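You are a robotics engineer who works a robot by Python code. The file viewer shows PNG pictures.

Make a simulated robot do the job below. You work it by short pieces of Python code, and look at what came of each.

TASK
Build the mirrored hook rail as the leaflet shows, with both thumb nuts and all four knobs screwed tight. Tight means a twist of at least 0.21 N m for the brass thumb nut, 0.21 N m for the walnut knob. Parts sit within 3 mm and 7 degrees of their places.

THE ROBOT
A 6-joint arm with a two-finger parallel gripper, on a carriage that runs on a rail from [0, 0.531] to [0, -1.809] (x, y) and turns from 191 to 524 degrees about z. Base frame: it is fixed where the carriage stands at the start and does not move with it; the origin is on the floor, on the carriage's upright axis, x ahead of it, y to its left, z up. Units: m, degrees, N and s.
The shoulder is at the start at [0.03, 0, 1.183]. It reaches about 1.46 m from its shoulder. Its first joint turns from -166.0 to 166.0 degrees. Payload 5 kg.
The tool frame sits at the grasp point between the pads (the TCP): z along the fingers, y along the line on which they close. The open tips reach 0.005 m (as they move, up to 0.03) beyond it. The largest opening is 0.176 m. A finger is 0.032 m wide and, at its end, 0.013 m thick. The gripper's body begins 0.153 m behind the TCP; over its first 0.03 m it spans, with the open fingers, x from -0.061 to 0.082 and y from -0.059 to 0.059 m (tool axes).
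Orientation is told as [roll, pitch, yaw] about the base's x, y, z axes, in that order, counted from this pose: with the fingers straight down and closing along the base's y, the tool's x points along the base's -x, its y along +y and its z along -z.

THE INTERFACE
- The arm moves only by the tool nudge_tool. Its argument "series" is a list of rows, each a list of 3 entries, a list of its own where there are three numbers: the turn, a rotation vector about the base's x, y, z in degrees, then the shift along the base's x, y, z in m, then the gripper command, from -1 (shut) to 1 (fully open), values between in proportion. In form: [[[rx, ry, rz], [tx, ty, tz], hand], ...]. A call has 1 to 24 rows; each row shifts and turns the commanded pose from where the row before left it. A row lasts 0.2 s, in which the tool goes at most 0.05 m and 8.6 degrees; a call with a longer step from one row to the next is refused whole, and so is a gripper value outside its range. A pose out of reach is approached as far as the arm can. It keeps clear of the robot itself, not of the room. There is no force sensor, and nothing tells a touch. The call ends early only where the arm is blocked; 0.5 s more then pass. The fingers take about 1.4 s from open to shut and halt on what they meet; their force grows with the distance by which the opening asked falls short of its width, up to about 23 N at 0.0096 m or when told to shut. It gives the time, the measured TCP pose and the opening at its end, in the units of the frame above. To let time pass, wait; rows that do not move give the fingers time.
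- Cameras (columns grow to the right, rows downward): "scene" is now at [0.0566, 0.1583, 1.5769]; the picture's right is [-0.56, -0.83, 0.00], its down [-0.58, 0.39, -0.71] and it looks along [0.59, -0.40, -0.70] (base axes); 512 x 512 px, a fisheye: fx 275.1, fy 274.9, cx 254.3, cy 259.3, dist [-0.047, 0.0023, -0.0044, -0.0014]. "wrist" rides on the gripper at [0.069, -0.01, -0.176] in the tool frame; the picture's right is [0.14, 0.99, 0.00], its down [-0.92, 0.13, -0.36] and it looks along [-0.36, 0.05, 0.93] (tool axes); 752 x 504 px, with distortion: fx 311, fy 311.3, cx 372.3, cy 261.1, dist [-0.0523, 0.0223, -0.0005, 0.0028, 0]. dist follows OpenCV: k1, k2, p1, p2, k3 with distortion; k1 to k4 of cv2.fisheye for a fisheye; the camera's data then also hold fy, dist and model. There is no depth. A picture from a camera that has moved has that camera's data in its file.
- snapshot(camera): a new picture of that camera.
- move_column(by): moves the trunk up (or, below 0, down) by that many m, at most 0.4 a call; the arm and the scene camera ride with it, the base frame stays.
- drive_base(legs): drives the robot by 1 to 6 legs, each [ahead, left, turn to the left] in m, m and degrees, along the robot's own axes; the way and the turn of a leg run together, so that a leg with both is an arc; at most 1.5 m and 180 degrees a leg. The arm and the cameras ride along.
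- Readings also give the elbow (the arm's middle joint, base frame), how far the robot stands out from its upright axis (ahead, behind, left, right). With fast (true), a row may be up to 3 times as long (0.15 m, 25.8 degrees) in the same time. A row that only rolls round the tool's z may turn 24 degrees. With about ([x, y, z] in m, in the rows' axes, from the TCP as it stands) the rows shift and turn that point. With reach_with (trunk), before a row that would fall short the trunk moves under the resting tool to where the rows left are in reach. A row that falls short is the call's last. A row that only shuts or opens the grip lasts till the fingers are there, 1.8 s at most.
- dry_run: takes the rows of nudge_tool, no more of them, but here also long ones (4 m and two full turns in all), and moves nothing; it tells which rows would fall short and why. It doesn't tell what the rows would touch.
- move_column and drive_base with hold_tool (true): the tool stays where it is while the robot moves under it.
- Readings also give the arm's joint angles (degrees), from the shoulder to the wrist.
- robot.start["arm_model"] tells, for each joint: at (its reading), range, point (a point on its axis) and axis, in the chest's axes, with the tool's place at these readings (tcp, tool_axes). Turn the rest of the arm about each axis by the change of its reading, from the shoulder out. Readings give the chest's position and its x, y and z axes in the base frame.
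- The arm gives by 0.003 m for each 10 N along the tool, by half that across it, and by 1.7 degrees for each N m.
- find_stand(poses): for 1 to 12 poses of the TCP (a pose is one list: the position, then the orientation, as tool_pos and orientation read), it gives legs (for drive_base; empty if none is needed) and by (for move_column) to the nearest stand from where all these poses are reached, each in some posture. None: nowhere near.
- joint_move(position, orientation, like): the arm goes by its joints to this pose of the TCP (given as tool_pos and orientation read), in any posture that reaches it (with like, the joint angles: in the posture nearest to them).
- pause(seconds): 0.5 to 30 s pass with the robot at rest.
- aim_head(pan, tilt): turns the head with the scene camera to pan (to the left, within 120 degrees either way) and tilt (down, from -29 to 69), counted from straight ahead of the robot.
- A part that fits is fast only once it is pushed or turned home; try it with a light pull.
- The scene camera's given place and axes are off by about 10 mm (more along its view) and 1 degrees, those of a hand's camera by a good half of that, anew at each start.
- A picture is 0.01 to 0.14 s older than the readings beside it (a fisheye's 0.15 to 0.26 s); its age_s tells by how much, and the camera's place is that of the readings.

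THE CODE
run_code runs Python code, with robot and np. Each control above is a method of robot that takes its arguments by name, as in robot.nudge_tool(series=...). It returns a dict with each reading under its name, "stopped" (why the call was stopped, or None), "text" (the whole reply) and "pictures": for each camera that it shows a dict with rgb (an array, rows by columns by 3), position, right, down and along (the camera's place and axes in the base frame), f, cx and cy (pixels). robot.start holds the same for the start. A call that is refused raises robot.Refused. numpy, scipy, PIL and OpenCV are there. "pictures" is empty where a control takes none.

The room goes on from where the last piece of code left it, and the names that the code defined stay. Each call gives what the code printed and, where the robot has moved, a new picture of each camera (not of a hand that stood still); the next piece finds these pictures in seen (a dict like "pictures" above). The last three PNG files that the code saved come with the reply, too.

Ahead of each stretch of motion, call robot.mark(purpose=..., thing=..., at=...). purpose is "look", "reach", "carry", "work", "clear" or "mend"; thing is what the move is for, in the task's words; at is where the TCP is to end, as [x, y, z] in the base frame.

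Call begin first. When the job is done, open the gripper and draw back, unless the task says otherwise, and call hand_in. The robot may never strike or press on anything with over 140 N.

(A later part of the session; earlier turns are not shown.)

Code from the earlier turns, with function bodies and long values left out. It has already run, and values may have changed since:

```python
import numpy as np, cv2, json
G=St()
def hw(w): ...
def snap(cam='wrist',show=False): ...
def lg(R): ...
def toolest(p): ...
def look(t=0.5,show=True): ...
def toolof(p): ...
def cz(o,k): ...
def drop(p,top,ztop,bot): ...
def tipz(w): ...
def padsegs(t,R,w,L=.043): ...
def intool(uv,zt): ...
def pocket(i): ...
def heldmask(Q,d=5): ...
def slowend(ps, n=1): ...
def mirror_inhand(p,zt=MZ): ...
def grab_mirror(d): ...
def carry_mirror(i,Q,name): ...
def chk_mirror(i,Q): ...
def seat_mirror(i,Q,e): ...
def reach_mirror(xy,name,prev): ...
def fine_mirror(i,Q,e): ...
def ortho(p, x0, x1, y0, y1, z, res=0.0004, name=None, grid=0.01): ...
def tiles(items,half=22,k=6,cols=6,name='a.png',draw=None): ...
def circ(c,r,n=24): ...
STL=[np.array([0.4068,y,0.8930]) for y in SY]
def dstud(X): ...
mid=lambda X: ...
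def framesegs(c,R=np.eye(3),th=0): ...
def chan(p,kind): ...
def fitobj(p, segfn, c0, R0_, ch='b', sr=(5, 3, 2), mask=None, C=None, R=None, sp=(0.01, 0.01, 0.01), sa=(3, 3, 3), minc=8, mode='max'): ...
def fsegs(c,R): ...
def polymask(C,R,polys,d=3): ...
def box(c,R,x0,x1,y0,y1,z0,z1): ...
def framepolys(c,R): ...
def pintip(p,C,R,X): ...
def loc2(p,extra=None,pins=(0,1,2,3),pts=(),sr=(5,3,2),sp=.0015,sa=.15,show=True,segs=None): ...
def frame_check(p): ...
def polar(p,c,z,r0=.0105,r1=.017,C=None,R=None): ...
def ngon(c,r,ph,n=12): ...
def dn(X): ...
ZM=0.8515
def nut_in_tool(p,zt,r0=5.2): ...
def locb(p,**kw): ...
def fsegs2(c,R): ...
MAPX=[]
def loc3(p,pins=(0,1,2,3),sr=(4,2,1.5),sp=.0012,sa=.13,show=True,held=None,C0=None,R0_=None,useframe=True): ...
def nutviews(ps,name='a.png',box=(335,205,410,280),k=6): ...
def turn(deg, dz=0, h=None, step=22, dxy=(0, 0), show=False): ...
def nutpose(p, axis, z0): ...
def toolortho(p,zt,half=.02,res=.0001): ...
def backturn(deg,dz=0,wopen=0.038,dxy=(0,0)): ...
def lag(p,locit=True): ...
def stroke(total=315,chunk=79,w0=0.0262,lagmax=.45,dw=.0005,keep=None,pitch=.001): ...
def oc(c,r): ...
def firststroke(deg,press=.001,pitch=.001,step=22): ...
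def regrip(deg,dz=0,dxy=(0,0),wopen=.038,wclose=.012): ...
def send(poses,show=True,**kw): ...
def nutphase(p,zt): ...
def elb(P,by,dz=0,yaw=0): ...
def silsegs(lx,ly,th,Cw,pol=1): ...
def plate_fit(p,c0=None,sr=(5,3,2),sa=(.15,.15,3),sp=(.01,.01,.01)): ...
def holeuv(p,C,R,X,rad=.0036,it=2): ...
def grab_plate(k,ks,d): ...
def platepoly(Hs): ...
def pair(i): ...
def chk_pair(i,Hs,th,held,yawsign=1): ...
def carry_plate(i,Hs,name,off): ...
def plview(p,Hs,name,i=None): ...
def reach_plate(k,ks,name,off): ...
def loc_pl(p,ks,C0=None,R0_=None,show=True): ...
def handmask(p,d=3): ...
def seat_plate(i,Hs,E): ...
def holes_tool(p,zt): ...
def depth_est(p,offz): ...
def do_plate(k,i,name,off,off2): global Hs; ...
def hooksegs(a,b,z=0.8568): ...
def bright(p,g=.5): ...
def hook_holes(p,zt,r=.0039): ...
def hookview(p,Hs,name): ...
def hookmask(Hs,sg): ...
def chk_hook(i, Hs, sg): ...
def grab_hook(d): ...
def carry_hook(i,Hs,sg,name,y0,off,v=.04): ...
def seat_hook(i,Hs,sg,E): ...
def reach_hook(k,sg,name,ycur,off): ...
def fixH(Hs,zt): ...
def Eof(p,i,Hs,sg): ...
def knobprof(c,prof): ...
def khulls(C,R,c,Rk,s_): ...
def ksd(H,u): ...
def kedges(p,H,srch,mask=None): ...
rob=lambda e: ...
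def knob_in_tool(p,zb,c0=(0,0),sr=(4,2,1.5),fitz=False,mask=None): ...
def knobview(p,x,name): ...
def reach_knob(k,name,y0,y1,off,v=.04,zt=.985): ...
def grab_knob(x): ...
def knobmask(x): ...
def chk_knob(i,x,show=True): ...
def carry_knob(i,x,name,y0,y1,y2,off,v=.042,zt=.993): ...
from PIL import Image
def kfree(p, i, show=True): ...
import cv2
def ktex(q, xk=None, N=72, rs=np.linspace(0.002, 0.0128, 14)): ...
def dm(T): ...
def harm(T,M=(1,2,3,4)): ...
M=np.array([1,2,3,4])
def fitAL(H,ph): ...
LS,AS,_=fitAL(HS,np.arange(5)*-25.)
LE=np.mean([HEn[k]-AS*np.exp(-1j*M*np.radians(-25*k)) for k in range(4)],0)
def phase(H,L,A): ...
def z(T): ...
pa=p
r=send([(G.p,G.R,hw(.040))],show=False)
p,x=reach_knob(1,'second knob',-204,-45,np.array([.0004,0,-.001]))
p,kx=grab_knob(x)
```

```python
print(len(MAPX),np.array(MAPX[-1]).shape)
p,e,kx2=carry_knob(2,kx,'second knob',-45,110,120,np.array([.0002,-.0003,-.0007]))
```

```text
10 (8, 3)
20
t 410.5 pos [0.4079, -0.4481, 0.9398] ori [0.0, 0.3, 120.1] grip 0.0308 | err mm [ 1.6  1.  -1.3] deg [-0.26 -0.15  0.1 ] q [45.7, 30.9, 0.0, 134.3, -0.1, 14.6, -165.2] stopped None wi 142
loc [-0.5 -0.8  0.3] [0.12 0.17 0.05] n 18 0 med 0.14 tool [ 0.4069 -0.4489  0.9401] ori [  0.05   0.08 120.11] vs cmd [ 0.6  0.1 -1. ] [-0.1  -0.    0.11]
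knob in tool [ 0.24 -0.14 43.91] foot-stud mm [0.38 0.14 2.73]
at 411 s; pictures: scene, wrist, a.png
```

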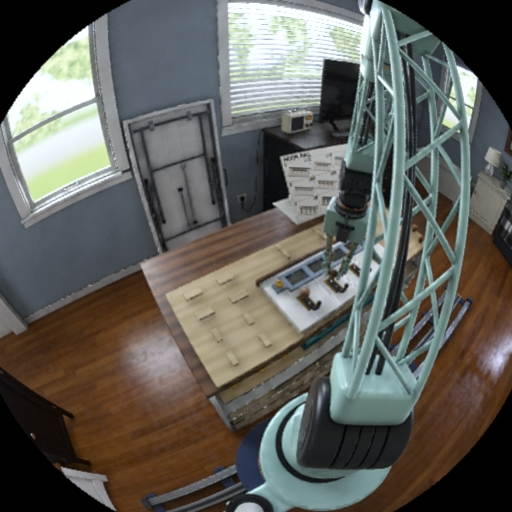

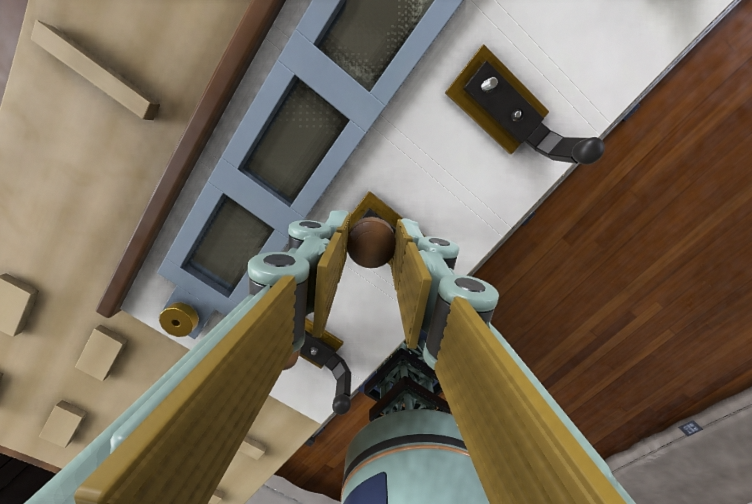

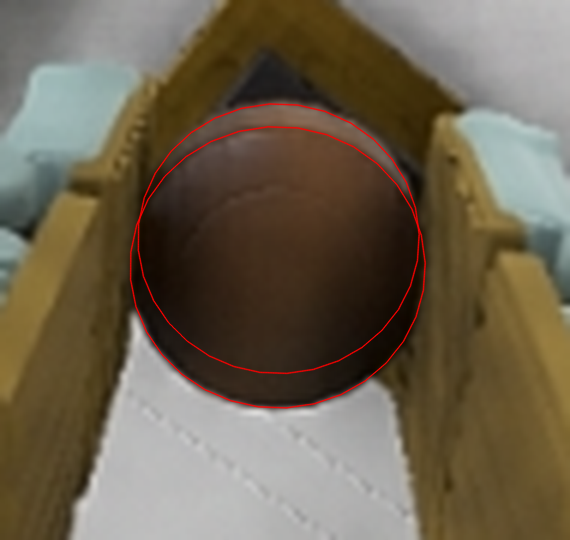

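```python
def kmap(i): MAPX.append(np.vstack([circ(np.array([STL[i][0],STL[i][1],z]),.016,12) for z in (.895,.914)]))
kmap(3)
def insert_knob(i,e,x,depth=.0086,press=.001):
    p0=G.p+[-.9*e[0],-.9*e[1],0];D=e[2]+depth+press
    zs=[.0008,e[2]-.0003,e[2]+.0015,e[2]+.004,e[2]+.0065,D-.001,D]
    send([(p0-[0,0,z],G.R,G.h) for z in zs],show=False)
    p,e,x2=chk_knob(i,x);knobview(p,x2,'a.png');return p,e,x2
kx=kx2
p,e,kx2=insert_knob(2,e,kx);kfree(p,2);pk_s=[p];pk_e=[]
```

```text
t 412.6 pos [0.4073, -0.4485, 0.93] ori [0.0, 0.4, 120.1] grip 0.0308 | err mm [1.3 0.7 1.2] deg [-0.35 -0.2   0.1 ] q [45.7, 32.1, 0.0, 134.6, -0.1, 13.0, -165.3] stopped None wi 143
loc [-0.4 -1.3 -0.8] [0.1  0.1  0.09] n 18 0 med 0.12 tool [ 0.4066 -0.4493  0.9288] ori [ -0.01   0.15 120.12] vs cmd [ 0.6 -0.1 -0.1] [-0.12 -0.08  0.12]
knob in tool [ 0.11 -0.23 43.9 ] foot-stud mm [ 0.1  -0.05 -8.63]
   tool z 0.9288 vs cmd [ 0.6 -0.1 -0.1] lag 0.12 grip 0.0308 knob foot depth 8.98 side [0.13 0.09]
at 413 s; pictures: scene, wrist, a.png
```

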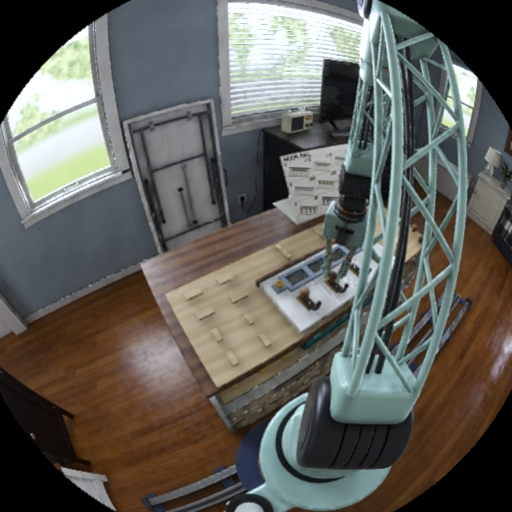

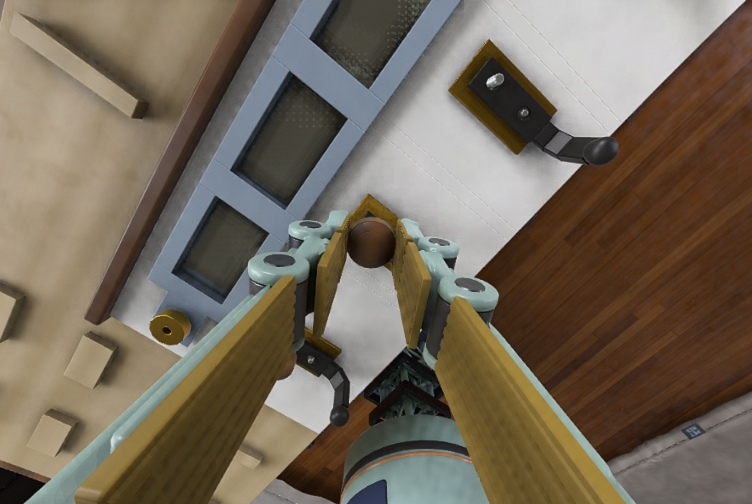

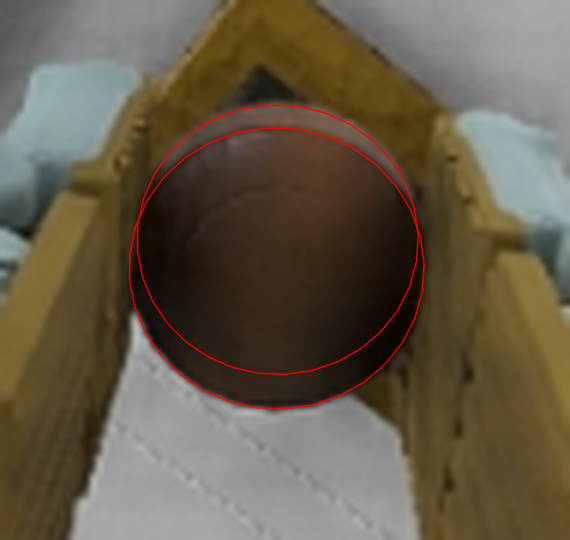

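```python
robot.mark(purpose='work',thing='second knob',at=[*STL[2][:2],0.9245])
SA=325
def kstrokes(i,n,first=False,dz=.0003):
    for k in range(n):
        if first and k==0:
            z0=kfree(pk_s[-1],i,show=False);firststroke(SA,press=.0003)
        else:
            p=regrip(SA,dz=dz,wopen=.040,wclose=0.0);pk_s.append(p);z0=kfree(p,i);turn(SA,-SA/360*.001)
        p=snap();pk_e.append(p);z1=kfree(p,i);print('  q',G.last['joint angles'],G.last['stopped'])
        if G.last['stopped'] or z0-z1<.0004: print('halt');break
kstrokes(2,4,first=True,dz=.0004)
```

```text
tool z 0.9275 vs cmd [ 0.7 -0.2 -0.1] lag 0.20 grip 0.0308 knob foot depth 10.00 side [0.05 0.15]
  q [45.7, 32.2, 0.0, 134.7, -0.4, 12.9, 160.1] None
regrip 0.0308 q7 -165.3
   tool z 0.9266 vs cmd [ 0.5 -0.  -1.5] lag 0.09 grip 0.0308 knob foot depth 9.65 side [0.11 0.08]
   tool z 0.9256 vs cmd [ 0.5 -0.1 -1.6] lag -0.01 grip 0.0308 knob foot depth 10.85 side [0.04 0.12]
  q [45.9, 32.4, 0.0, 134.7, 0.7, 12.5, 159.1] None
regrip 0.0308 q7 -166.3
   tool z 0.9265 vs cmd [ 0.3  0.2 -1. ] lag 0.38 grip 0.0308 knob foot depth 10.54 side [0.11 0.08]
   tool z 0.9255 vs cmd [ 0.3 -0.2 -1.2] lag -0.07 grip 0.0308 knob foot depth 12.37 side [0.05 0.15]
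  q [45.9, 32.4, 0.0, 134.6, 0.5, 12.8, 159.2] None
regrip 0.0304 q7 -165.5
   tool z 0.9256 vs cmd [ 0.5  0.1 -1.4] lag 0.17 grip 0.0304 knob foot depth 11.35 side [0.14 0.1 ]
   tool z 0.9246 vs cmd [ 0.4 -0.2 -1.5] lag -0.05 grip 0.0306 knob foot depth 12.85 side [0.03 0.09]
  q [45.8, 32.5, 0.0, 134.5, -0.1, 13.2, 159.9] None
at 447 s; pictures: scene, wrist
```

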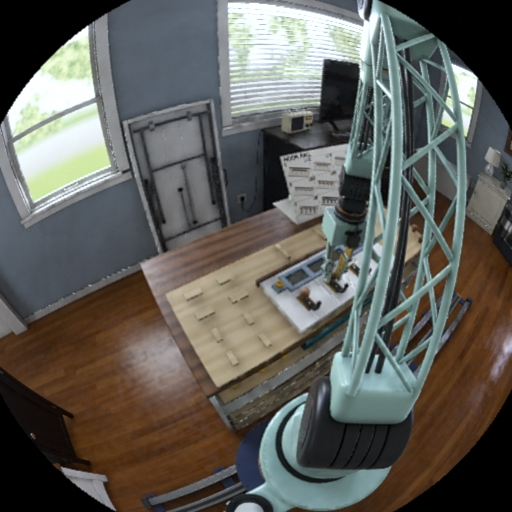

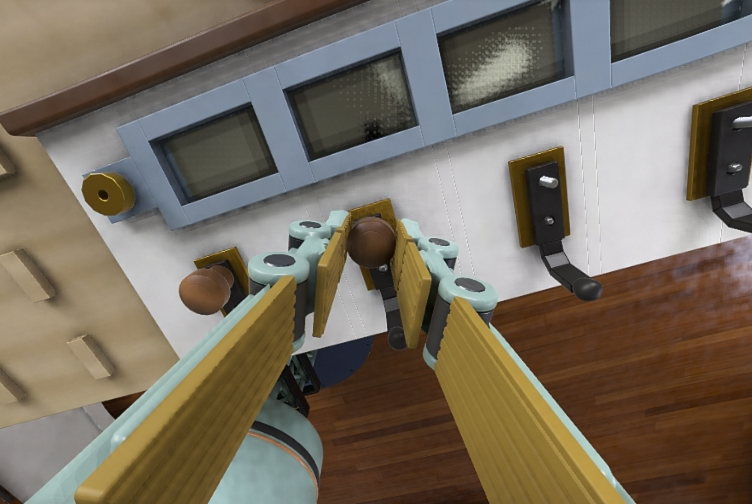

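```python
kstrokes(2,1,dz=.0004)
def grain(S,E,step):
    HS=harm(np.array([ktex(q) for q in S]));HE=harm(np.array([ktex(q) for q in E]));n=min(len(E),4)
    ph=np.arange(len(S))*step
    LS,AS,res=fitAL(HS[:5],ph[:5]);LE=np.mean([HE[k]-AS*np.exp(-1j*M*np.radians(ph[k])) for k in range(n)],0)
    print('res',round(res,4),'amp',np.round(np.abs(AS[11]),3))
    for k in range(len(E)):
        a,b=phase(HS[k],LS,AS),phase(HE[k],LE,AS);print(k,'start',*a,' end',*b,' slip',(a[0]-b[0]+10)%360-10)
    return LS,LE,AS
g2=grain(pk_s,pk_e,SA-360)
```

```text
regrip 0.0302 q7 -165.3
   tool z 0.9259 vs cmd [ 0.8 -0.3 -0.6] lag 0.08 grip 0.0302 knob foot depth 12.39 side [-0.14 -0.1 ]
   tool z 0.9239 vs cmd [ 0.7 -0.2 -1.7] lag 0.47 grip 0.031 knob foot depth 13.48 side [-0.1  -0.32]
  q [45.8, 32.5, 0.0, 134.8, 0.3, 12.3, 159.0] None
res 0.0137 amp [0.021 0.071 0.012 0.011]
0 start -4.0 0.0026 0.0402  end -2.0 0.0024 0.0361  slip -2.0
1 start -33.0 0.0039 0.0371  end -35.0 0.0033 0.0349  slip 2.0
2 start -71.0 0.0022 0.0404  end -69.0 0.0019 0.0445  slip -2.0
3 start -102.0 0.0017 0.0327  end -105.0 0.0028 0.0387  slip 3.0
4 start -140.0 0.0019 0.0483  end 53.0 0.0073 0.027  slip 167.0
at 457 s; pictures: scene, wrist
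```

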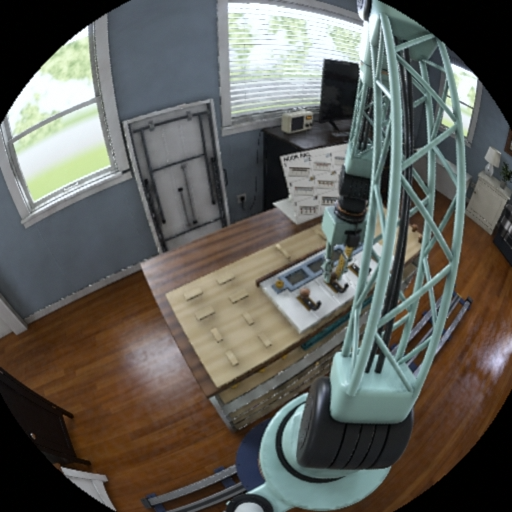

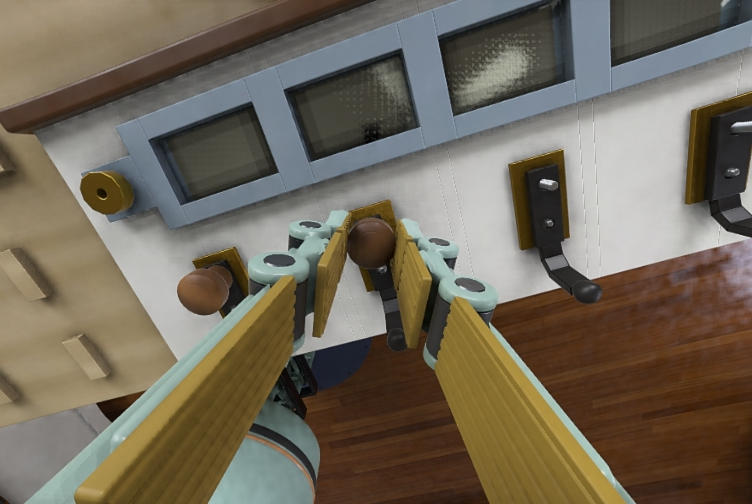

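```python
pe2=pk_e[-1]
Image.fromarray(cv2.resize(pe2['rgb'][235:330,165:270],None,fx=7,fy=7,interpolation=cv2.INTER_CUBIC)).save('b.png')
robot.mark(purpose='clear',thing='second knob',at=[*STL[2][:2],0.96])
r=send([(G.p,G.R,hw(.040))],show=False);p=snap();kfree(p,2);kmap(2)
print(G.yaw)
p,x=reach_knob(3,'third knob',G.yaw,-47,np.array([.0006,0,-.001]));G.yaw=-47
```

```text
tool z 0.9240 vs cmd [ 0.7 -0.2 -1.7] lag 0.35 grip 0.0403 knob foot depth 13.61 side [-0.04 -0.13]
-205
t 464.5 pos [0.3388, -0.9994, 0.8947] ori [0.0, 0.2, -47.0] grip 0.0474 | err mm [ 2.3 -0.5 -1.8] deg [ 0.15  0.14 -0.  ] q [72.1, 59.2, 0.0, 68.1, 0.0, 52.9, -24.7] stopped None wi 154
knob in tool [ 0.9544 -1.0767 43.2858] free z [ 1.2492 -1.0582 42.3248]
at 464 s; pictures: scene, wrist, b.png, c.png
```

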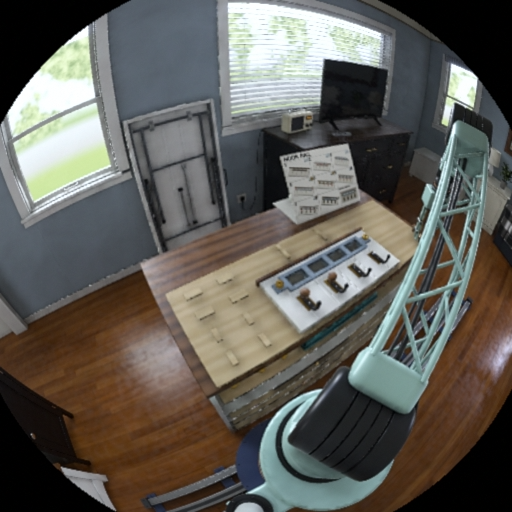

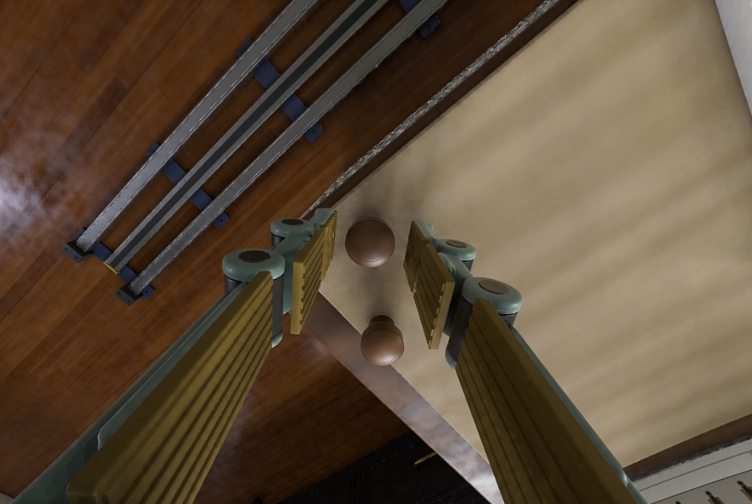

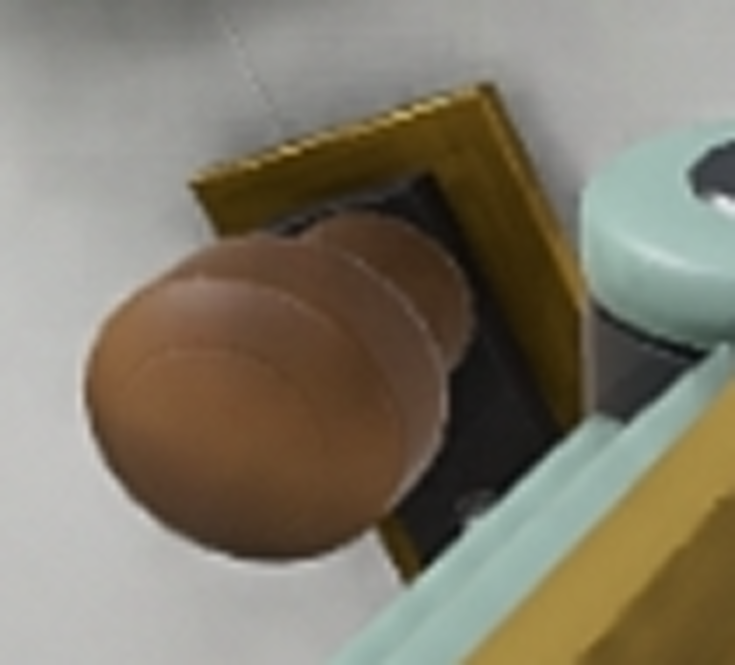

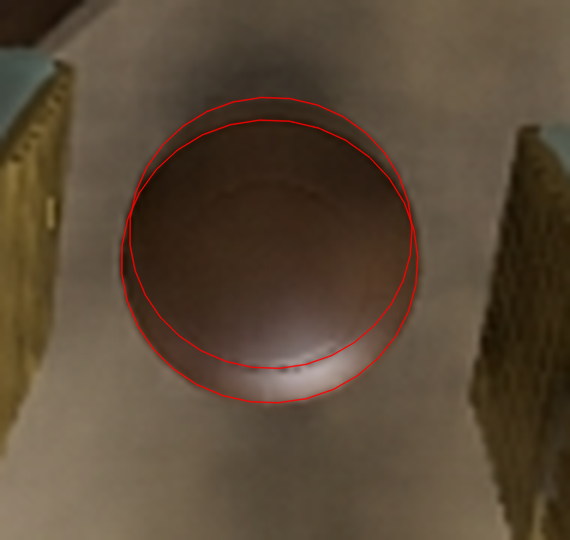

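```python
p,kx=grab_knob(x)
```

```text
t 466.1 pos [0.336, -0.9992, 0.8962] ori [0.0, 0.1, -47.0] grip 0.0309 | err mm [ 0.5 -0.3 -0.3] deg [ 0.07  0.07 -0.  ] q [72.1, 59.1, 0.0, 68.3, 0.0, 52.8, -24.7] stopped None wi 155
knob in tool [ 0.0349 -0.3714 43.5372]
at 466 s; pictures: scene, wrist, b.png
```

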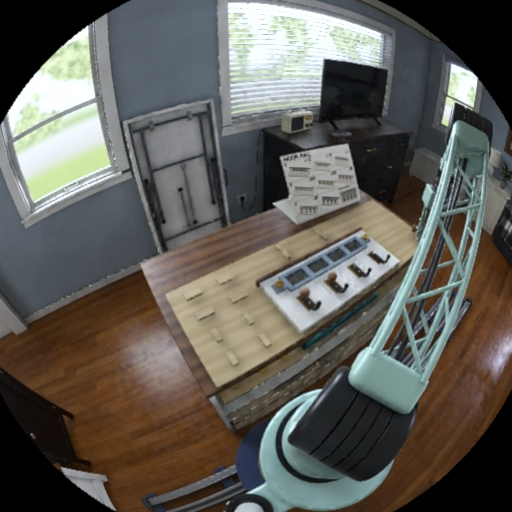

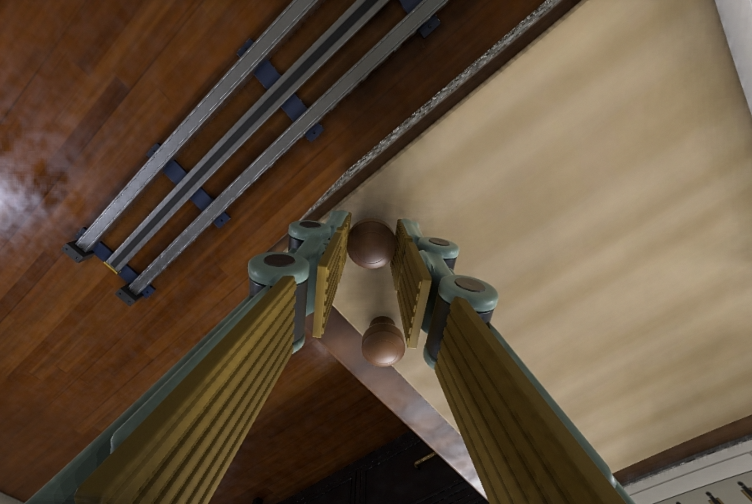

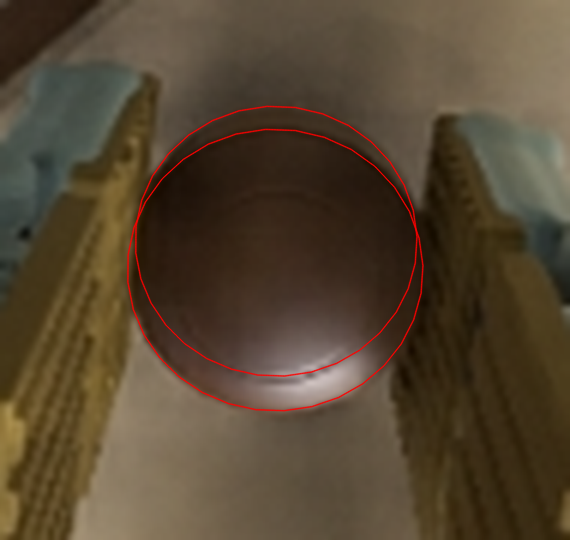

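```python
kx[2]=.0438
p,e,kx2=carry_knob(1,kx,'third knob',-47,100,110,np.array([.0005,0.,-.001]))
```

```text
20
t 472.6 pos [0.4066, -0.5687, 0.9389] ori [0.2, 0.0, 109.9] grip 0.0309 | err mm [ 0.7  0.7 -2.4] deg [-0.07  0.19 -0.1 ] q [53.3, 34.8, 0.0, 123.0, -0.7, 22.2, -162.3] stopped None wi 156
loc [ 0.6  0.  -0.1] [0.01 0.11 0.13] n 16 0 med 0.08 tool [ 0.4064 -0.5687  0.9392] ori [  0.31   0.05 110.06] vs cmd [ 0.5  0.6 -2.2] [-0.15  0.28  0.05]
knob in tool [ 0.05 -0.12 43.79] foot-stud mm [-0.47  0.44  1.89]
at 473 s; pictures: scene, wrist, a.png
```

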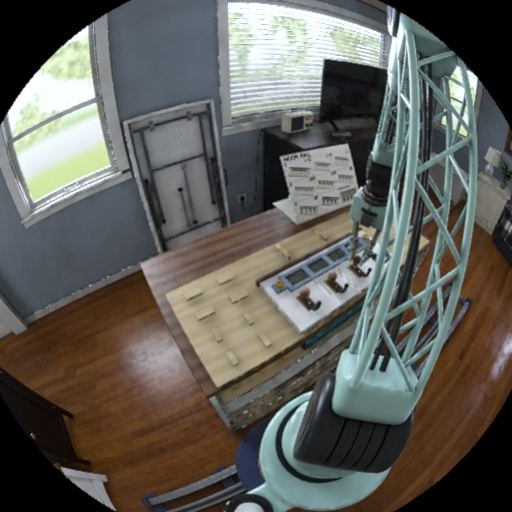

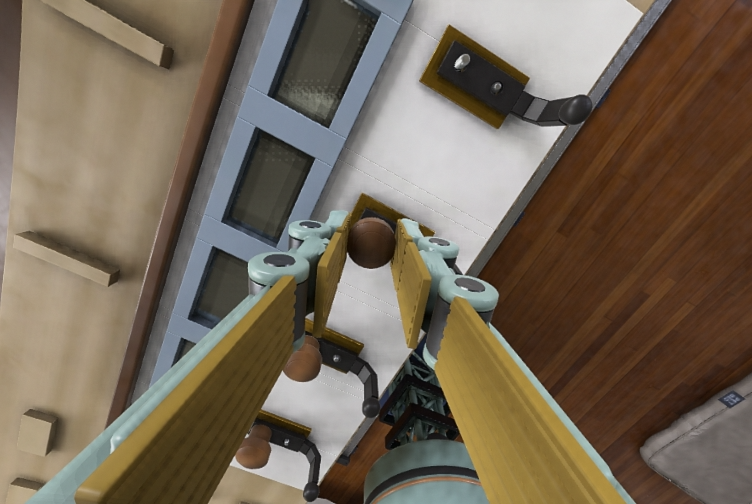

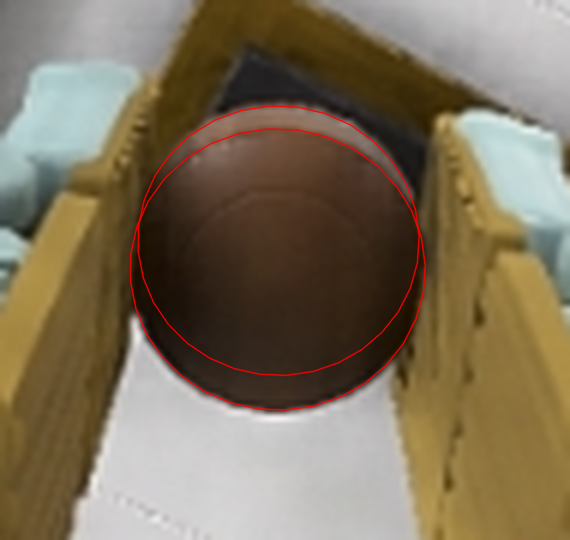

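```python
kx=kx2
p,e,kx2=insert_knob(1,e,kx,press=.0012);kfree(p,1);pk2=(pk_s,pk_e);pk_s=[p];pk_e=[]
```

```text
t 474.7 pos [0.4074, -0.5697, 0.9289] ori [0.3, -0.1, 109.9] grip 0.0309 | err mm [ 1.1  0.1 -0.7] deg [-0.01  0.32 -0.1 ] q [53.3, 35.8, 0.0, 122.9, -0.8, 21.4, -162.1] stopped None wi 157
loc [-0.2 -0.1 -0. ] [-0.05  0.08  0.03] n 16 0 med 0.1 tool [ 0.4069 -0.5694  0.9287] ori [  0.38  -0.04 109.95] vs cmd [ 0.6  0.4 -1. ] [-0.09  0.37 -0.06]
knob in tool [-0.06  0.08 43.79] foot-stud mm [-0.24 -0.14 -8.63]
   tool z 0.9287 vs cmd [ 0.6  0.4 -1. ] lag -0.06 grip 0.0309 knob foot depth 8.69 side [-0.21 -0.11]
at 475 s; pictures: scene, wrist, a.png
```

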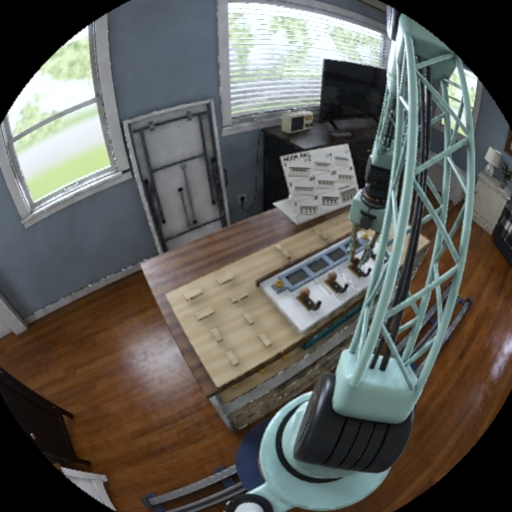

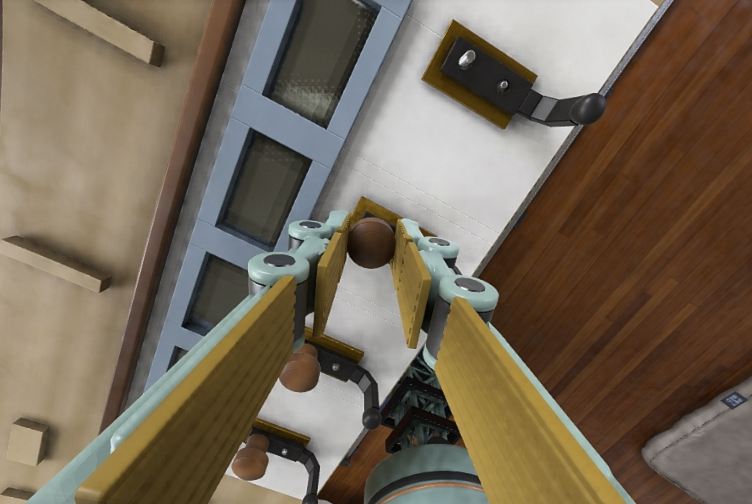

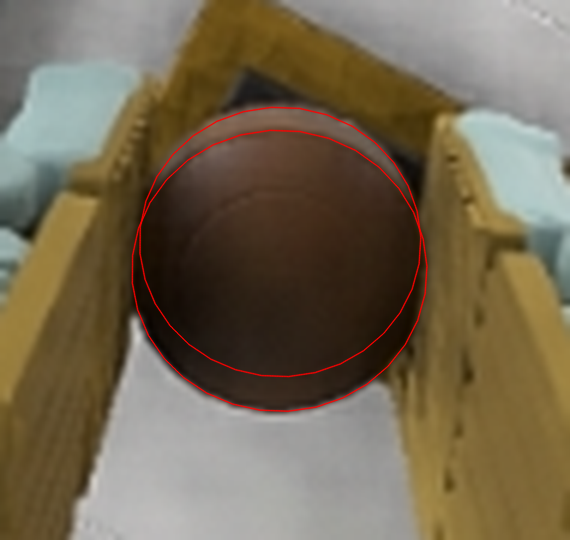

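```python
robot.mark(purpose='work',thing='third knob',at=[*STL[1][:2],0.9245])
SA=312
kstrokes(1,4,first=True,dz=.0004)
```

```text
tool z 0.9276 vs cmd [ 0.6  0.1 -0.8] lag 0.06 grip 0.0309 knob foot depth 10.33 side [-0.02 -0.07]
  q [53.6, 35.8, 0.0, 123.0, 0.7, 21.3, 148.2] None
regrip 0.031 q7 -162.9
   tool z 0.9270 vs cmd [ 0.7 -0.3 -1.8] lag -0.07 grip 0.031 knob foot depth 9.45 side [-0.06 -0.03]
   tool z 0.9261 vs cmd [ 1.   0.  -1.9] lag 0.04 grip 0.031 knob foot depth 11.37 side [-0.06 -0.21]
  q [53.6, 35.9, 0.0, 123.2, 0.8, 20.7, 148.0] None
regrip 0.0306 q7 -163.5
   tool z 0.9267 vs cmd [ 0.6 -0.2 -1.7] lag 0.25 grip 0.0306 knob foot depth 10.39 side [-0.07 -0.04]
   tool z 0.9258 vs cmd [ 1.1  0.1 -1.7] lag -0.19 grip 0.0306 knob foot depth 12.16 side [-0.05 -0.17]
  q [53.5, 35.9, 0.0, 123.2, 0.2, 20.8, 148.9] None
regrip 0.0309 q7 -163.6
   tool z 0.9259 vs cmd [ 0.5  0.3 -1.9] lag 0.21 grip 0.0309 knob foot depth 11.31 side [0.02 0.01]
   tool z 0.9250 vs cmd [ 0.6  0.2 -1.9] lag 0.02 grip 0.0309 knob foot depth 12.11 side [-0.02 -0.06]
  q [53.6, 36.0, 0.0, 123.1, 0.4, 20.9, 148.5] None
at 508 s; pictures: scene, wrist
```

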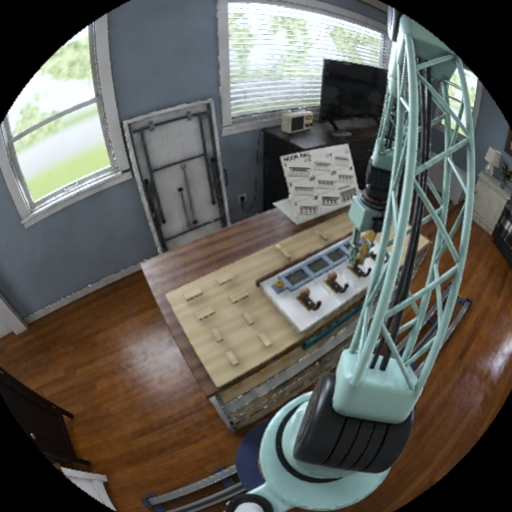

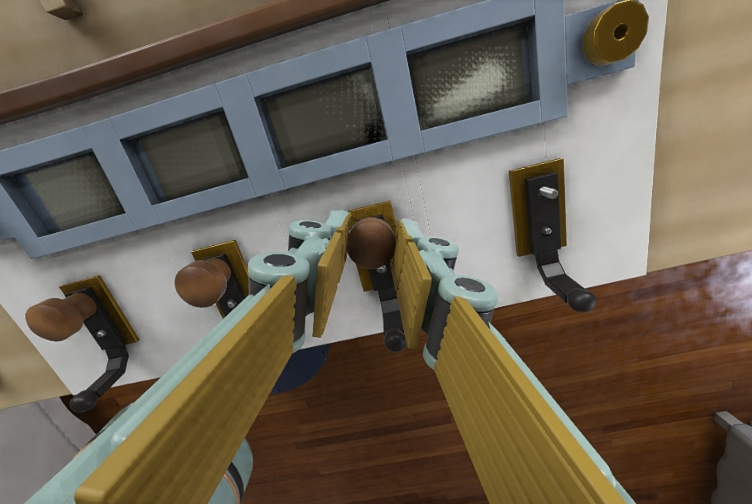

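```python
kstrokes(1,1,dz=.0004)
g3=grain(pk_s,pk_e,SA-360)
```

```text
regrip 0.0307 q7 -163.2
   tool z 0.9264 vs cmd [ 0.2  0.8 -0.9] lag 0.01 grip 0.0307 knob foot depth 12.37 side [0.02 0.01]
   tool z 0.9245 vs cmd [ 0.   0.5 -1.9] lag 0.25 grip 0.0307 knob foot depth 12.07 side [-0.09 -0.33]
  q [53.5, 36.1, 0.0, 123.0, -0.3, 21.3, 149.1] None
halt
res 0.0157 amp [0.033 0.047 0.006 0.009]
0 start 0.0 0.0046 0.0492  end 1.0 0.0037 0.0469  slip -1.0
1 start -52.0 0.0042 0.022  end -51.0 0.0033 0.033  slip -1.0
2 start -98.0 0.0015 0.028  end -96.0 0.0049 0.0355  slip -2.0
3 start -142.0 0.002 0.0317  end -143.0 0.0041 0.0231  slip 1.0
4 start 171.0 0.0026 0.0331  end 71.0 0.0049 0.0308  slip 100.0
at 518 s; pictures: scene, wrist
```

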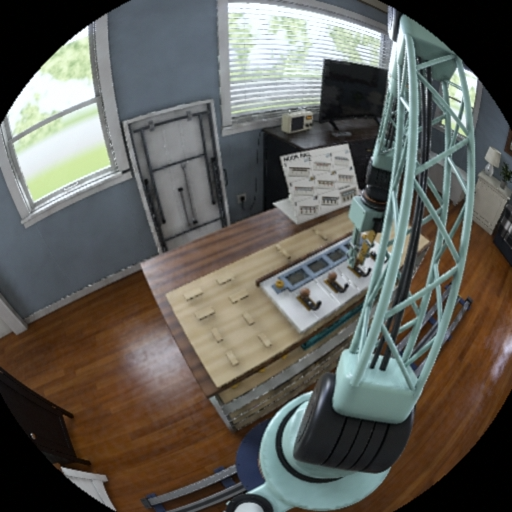

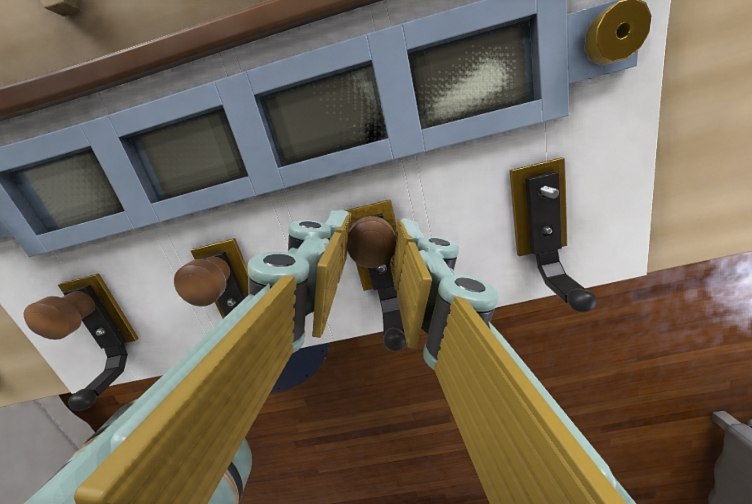

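```python
pa=G.W;za=toolof(pa)[0][2];Pk=G.p.copy()
r=send([(Pk-[0,0,.0035],G.R,G.h),(Pk-[0,0,.007],G.R,G.h)],show=False);p=snap();kfree(p,1)
zb_=toolof(p)[0][2];print(r['time_s'],r['tool_pos'],'tool sank mm',(za-zb_)*1000,'force N',(7-(za-zb_)*1000)/.3)
```

```text
tool z 0.9245 vs cmd [-0.   0.5  5. ] lag 0.07 grip 0.0307 knob foot depth 12.82 side [-0.06 -0.21]
518.7 [0.4066, -0.5693, 0.9258] tool sank mm 0.03701634853237046 force N 23.2099455048921
at 519 s; pictures: scene, wrist
```

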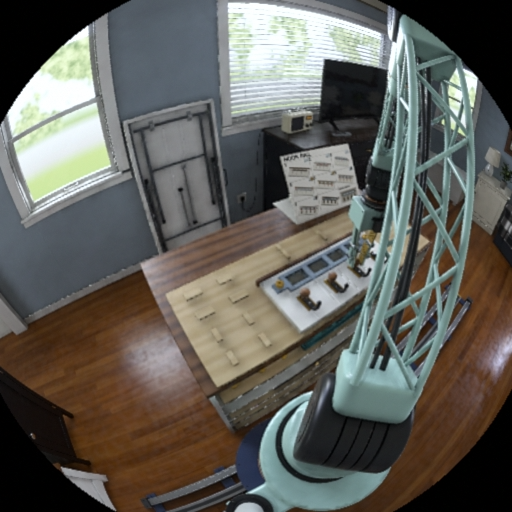

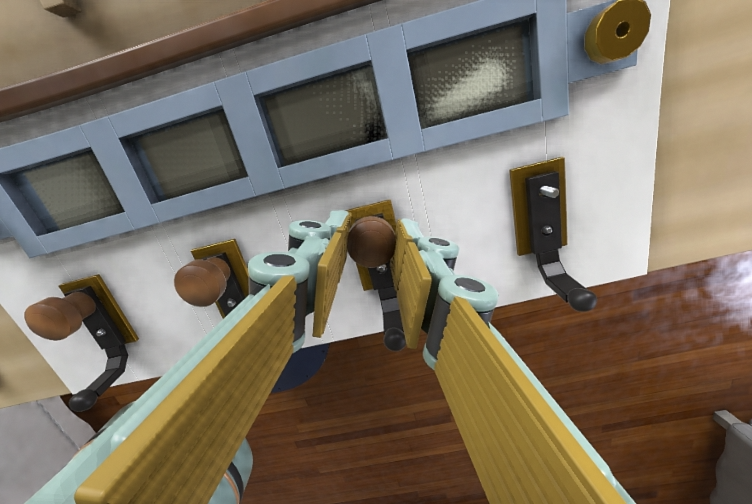

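```python
robot.mark(purpose='clear',thing='third knob',at=[*STL[1][:2],0.96])
r=send([(Pk,G.R,G.h),(Pk,G.R,hw(.040))],show=False);kmap(1)
print(G.yaw,r['grip_width'])
p,x=reach_knob(2,'fourth knob',G.yaw,-49,np.array([.001,0,-.001]));G.yaw=-49
```

```text
-202 0.0404
t 526.4 pos [0.4005, -1.0428, 0.8972] ori [-0.1, 0.1, -49.1] grip 0.048 | err mm [ 0.3 -1.4  0.7] deg [ 0.01  0.14 -0.1 ] q [69.5, 65.1, 0.0, 53.6, -0.2, 61.4, -19.9] stopped None wi 168
knob in tool [-1.1432  1.5467 45.217 ] free z [-0.5578  1.4108 43.7567]
at 526 s; pictures: scene, wrist, c.png
```

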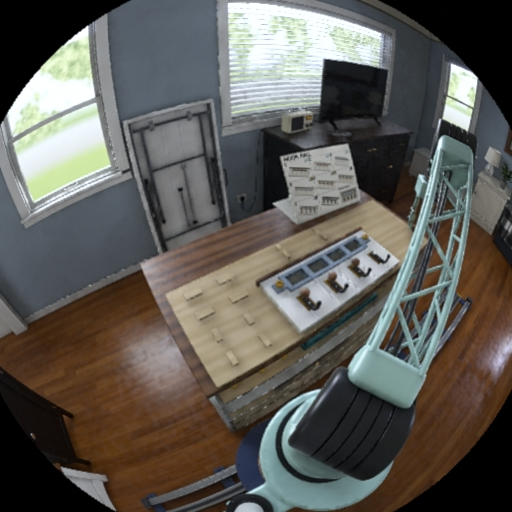

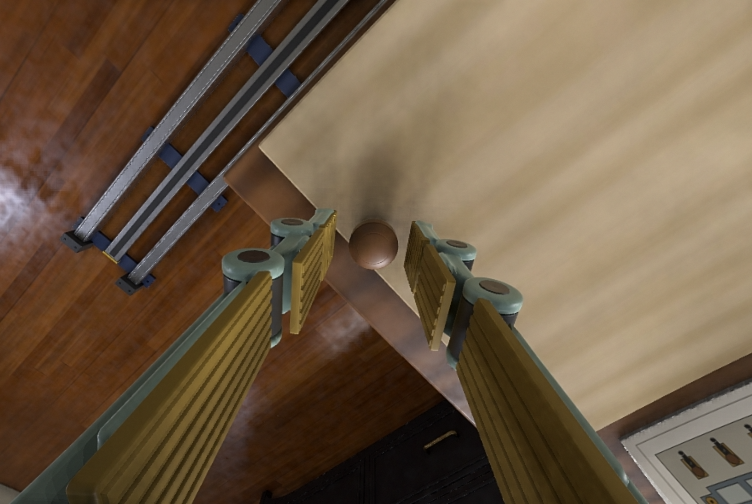

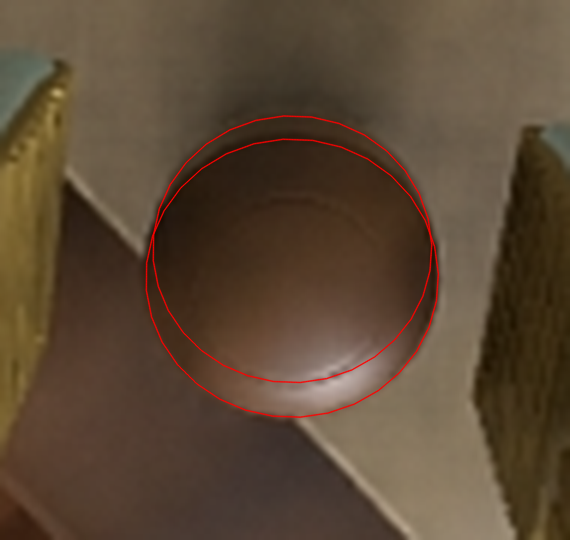

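```python
p1=G.p+G.R@np.array([x[0]*.8,(x[1]+.0003)*.85,.001])
send([(p1,G.R,hw(0.036)),(p1,G.R,-1),(p1,G.R,-1)],show=False)
p=look();zb=(toolest(p)[0][2]-ZM+x[2]-.001)/2;kx=knob_in_tool(p,zb);print('knob in tool',kx*1000);knobview(p,kx,'b.png')
```

```text
t 528.1 pos [0.4029, -1.0409, 0.896] ori [-0.2, 0.1, -49.0] grip 0.0309 | err mm [0.9 0.2 0.5] deg [-0.06  0.22 -0.  ] q [69.4, 65.1, 0.0, 53.6, -0.2, 61.3, -19.8] stopped None wi 169
knob in tool [ 0.1146 -0.3426 44.0819]
at 528 s; pictures: scene, wrist, b.png
```

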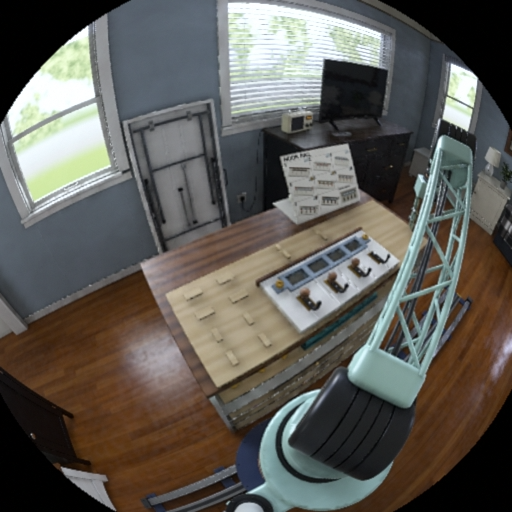

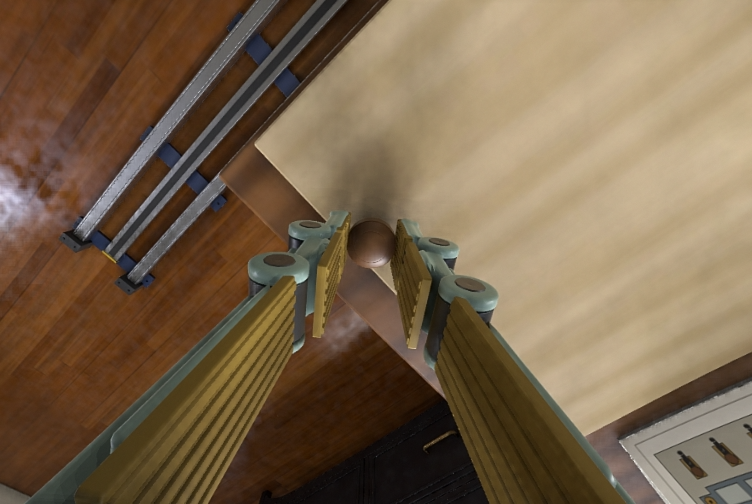

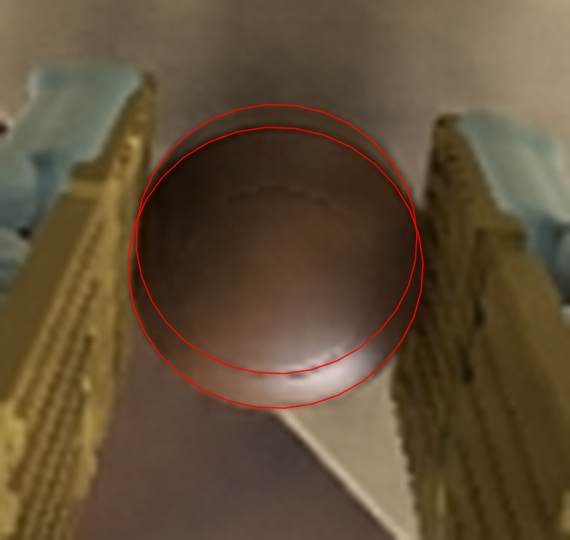

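```python
p,e,kx2=carry_knob(0,kx,'fourth knob',-49,90,102,np.array([.0005,0.0003,-.0016]))
```

```text
19
t 535.0 pos [0.4077, -0.6904, 0.941] ori [-0.1, 0.2, 102.1] grip 0.0309 | err mm [ 1.8 -0.8 -1.2] deg [-0.17 -0.14  0.1 ] q [59.2, 39.5, 0.0, 109.7, 0.1, 30.7, -161.0] stopped None wi 170
loc [-0.9  0.4 -0. ] [0.08 0.05 0.03] n 15 0 med 0.11 tool [ 0.4063 -0.6898  0.9409] ori [ -0.05   0.06 102.12] vs cmd [ 0.4 -0.3 -1.3] [-0.05 -0.06  0.11]
knob in tool [ 0.22 -0.1  44.07] foot-stud mm [-0.29 -0.77  3.34]
at 535 s; pictures: scene, wrist, a.png
```

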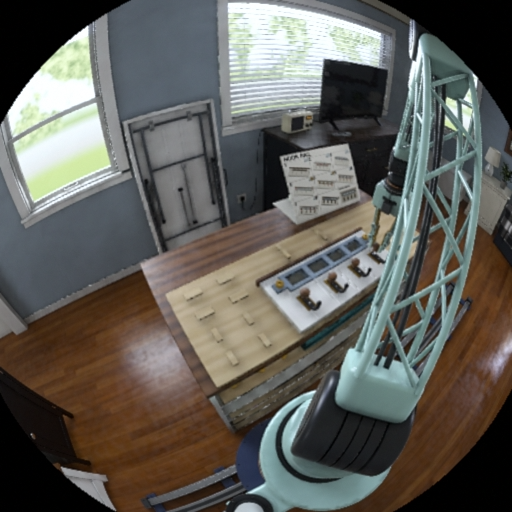

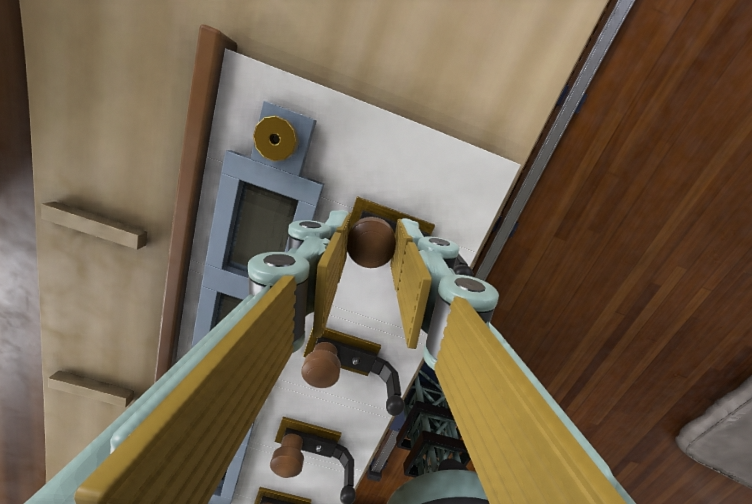

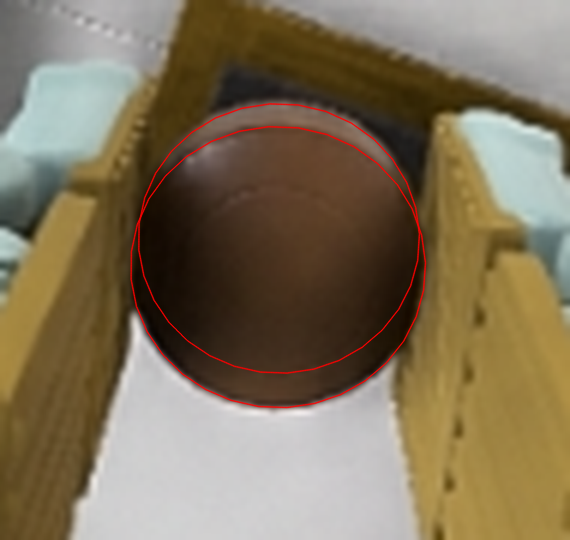

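```python
kx=kx2
p,e,kx2=insert_knob(0,e,kx,press=.0012);kfree(p,0);pk3=(pk_s,pk_e);pk_s=[p];pk_e=[]
```

```text
t 537.0 pos [0.4074, -0.6903, 0.9298] ori [-0.1, 0.1, 102.1] grip 0.0309 | err mm [ 1.2 -1.4  0.7] deg [-0.08 -0.12  0.1 ] q [59.2, 40.3, 0.0, 110.1, 0.1, 29.4, -161.0] stopped None wi 171
loc [ 0.   0.9 -1.2] [0.   0.01 0.04] n 14 0 med 0.11 tool [ 0.4066 -0.6889  0.9286] ori [ -0.13   0.12 102.09] vs cmd [ 0.3 -0.  -0.5] [-0.09 -0.15  0.09]
knob in tool [ 0.25 -0.09 44.07] foot-stud mm [ 0.01  0.12 -8.93]
   tool z 0.9286 vs cmd [ 0.3 -0.  -0.5] lag 0.09 grip 0.0309 knob foot depth 8.65 side [0.04 0.01]
at 537 s; pictures: scene, wrist, a.png
```

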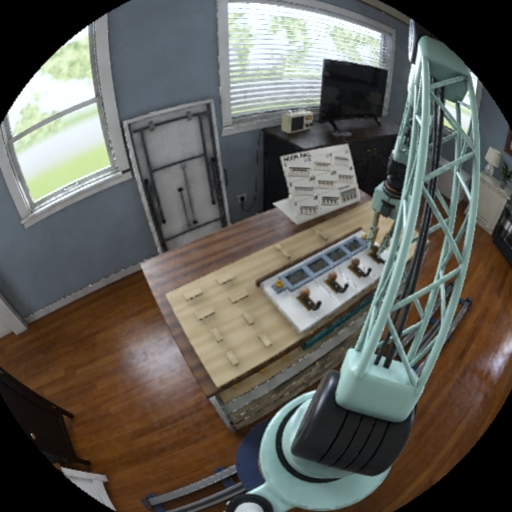

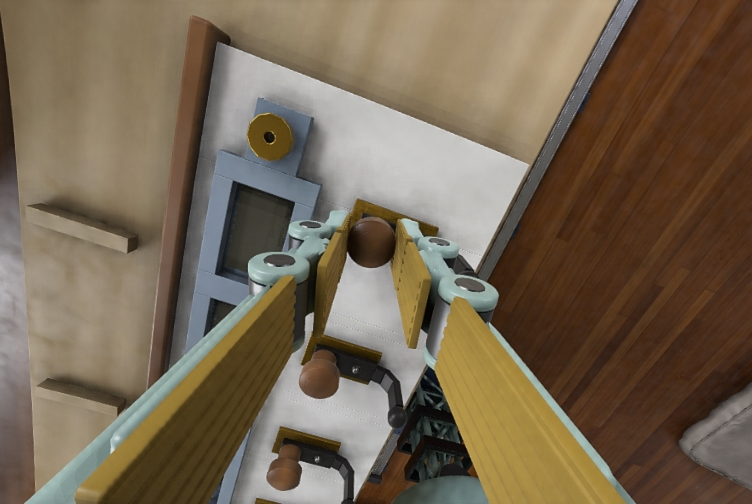

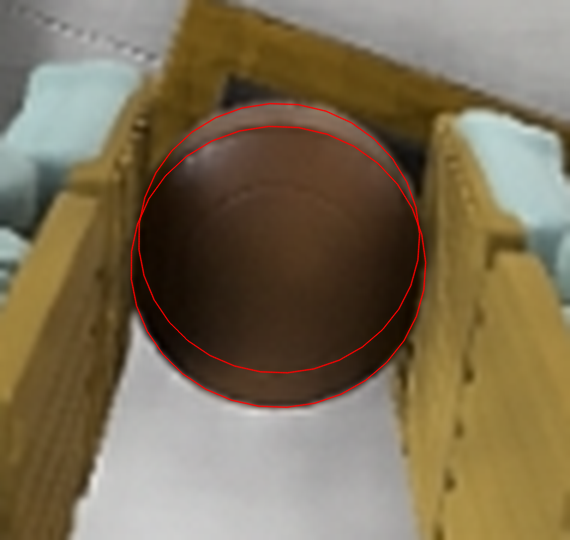

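```python
robot.mark(purpose='work',thing='fourth knob',at=[*STL[0][:2],0.9245])
SA=310
kstrokes(0,4,first=True,dz=.0004)
```

```text
tool z 0.9273 vs cmd [ 0.5 -0.4 -0.7] lag -0.00 grip 0.0309 knob foot depth 10.33 side [0. 0.]
  q [59.1, 40.4, 0.0, 110.0, -0.3, 29.5, 149.6] None
regrip 0.0303 q7 -160.7
   tool z 0.9267 vs cmd [ 0.4  0.3 -1.6] lag 0.31 grip 0.0303 knob foot depth 9.47 side [-0.14 -0.05]
   tool z 0.9256 vs cmd [ 0.1 -0.3 -1.9] lag 0.22 grip 0.0303 knob foot depth 11.41 side [-0.03 -0.08]
  q [59.2, 40.6, 0.0, 110.0, -0.1, 29.5, 149.2] None
regrip 0.0308 q7 -160.4
   tool z 0.9267 vs cmd [ 0.4  0.6 -1.1] lag 0.30 grip 0.0308 knob foot depth 10.52 side [-0.11 -0.04]
   tool z 0.9256 vs cmd [ 0.  -0.1 -1.3] lag 0.08 grip 0.0308 knob foot depth 12.07 side [-0.11 -0.3 ]
  q [59.1, 40.6, 0.0, 110.0, -0.4, 29.4, 149.6] None
regrip 0.0308 q7 -160.7
   tool z 0.9262 vs cmd [ 0.5 -0.  -1.1] lag 0.37 grip 0.0308 knob foot depth 11.08 side [-0.16 -0.06]
   tool z 0.9250 vs cmd [ 0.4 -0.4 -1.5] lag -0.18 grip 0.0308 knob foot depth 12.92 side [-0.11 -0.27]
  q [59.1, 40.6, 0.0, 110.0, -0.2, 29.3, 149.7] None
at 570 s; pictures: scene, wrist
```

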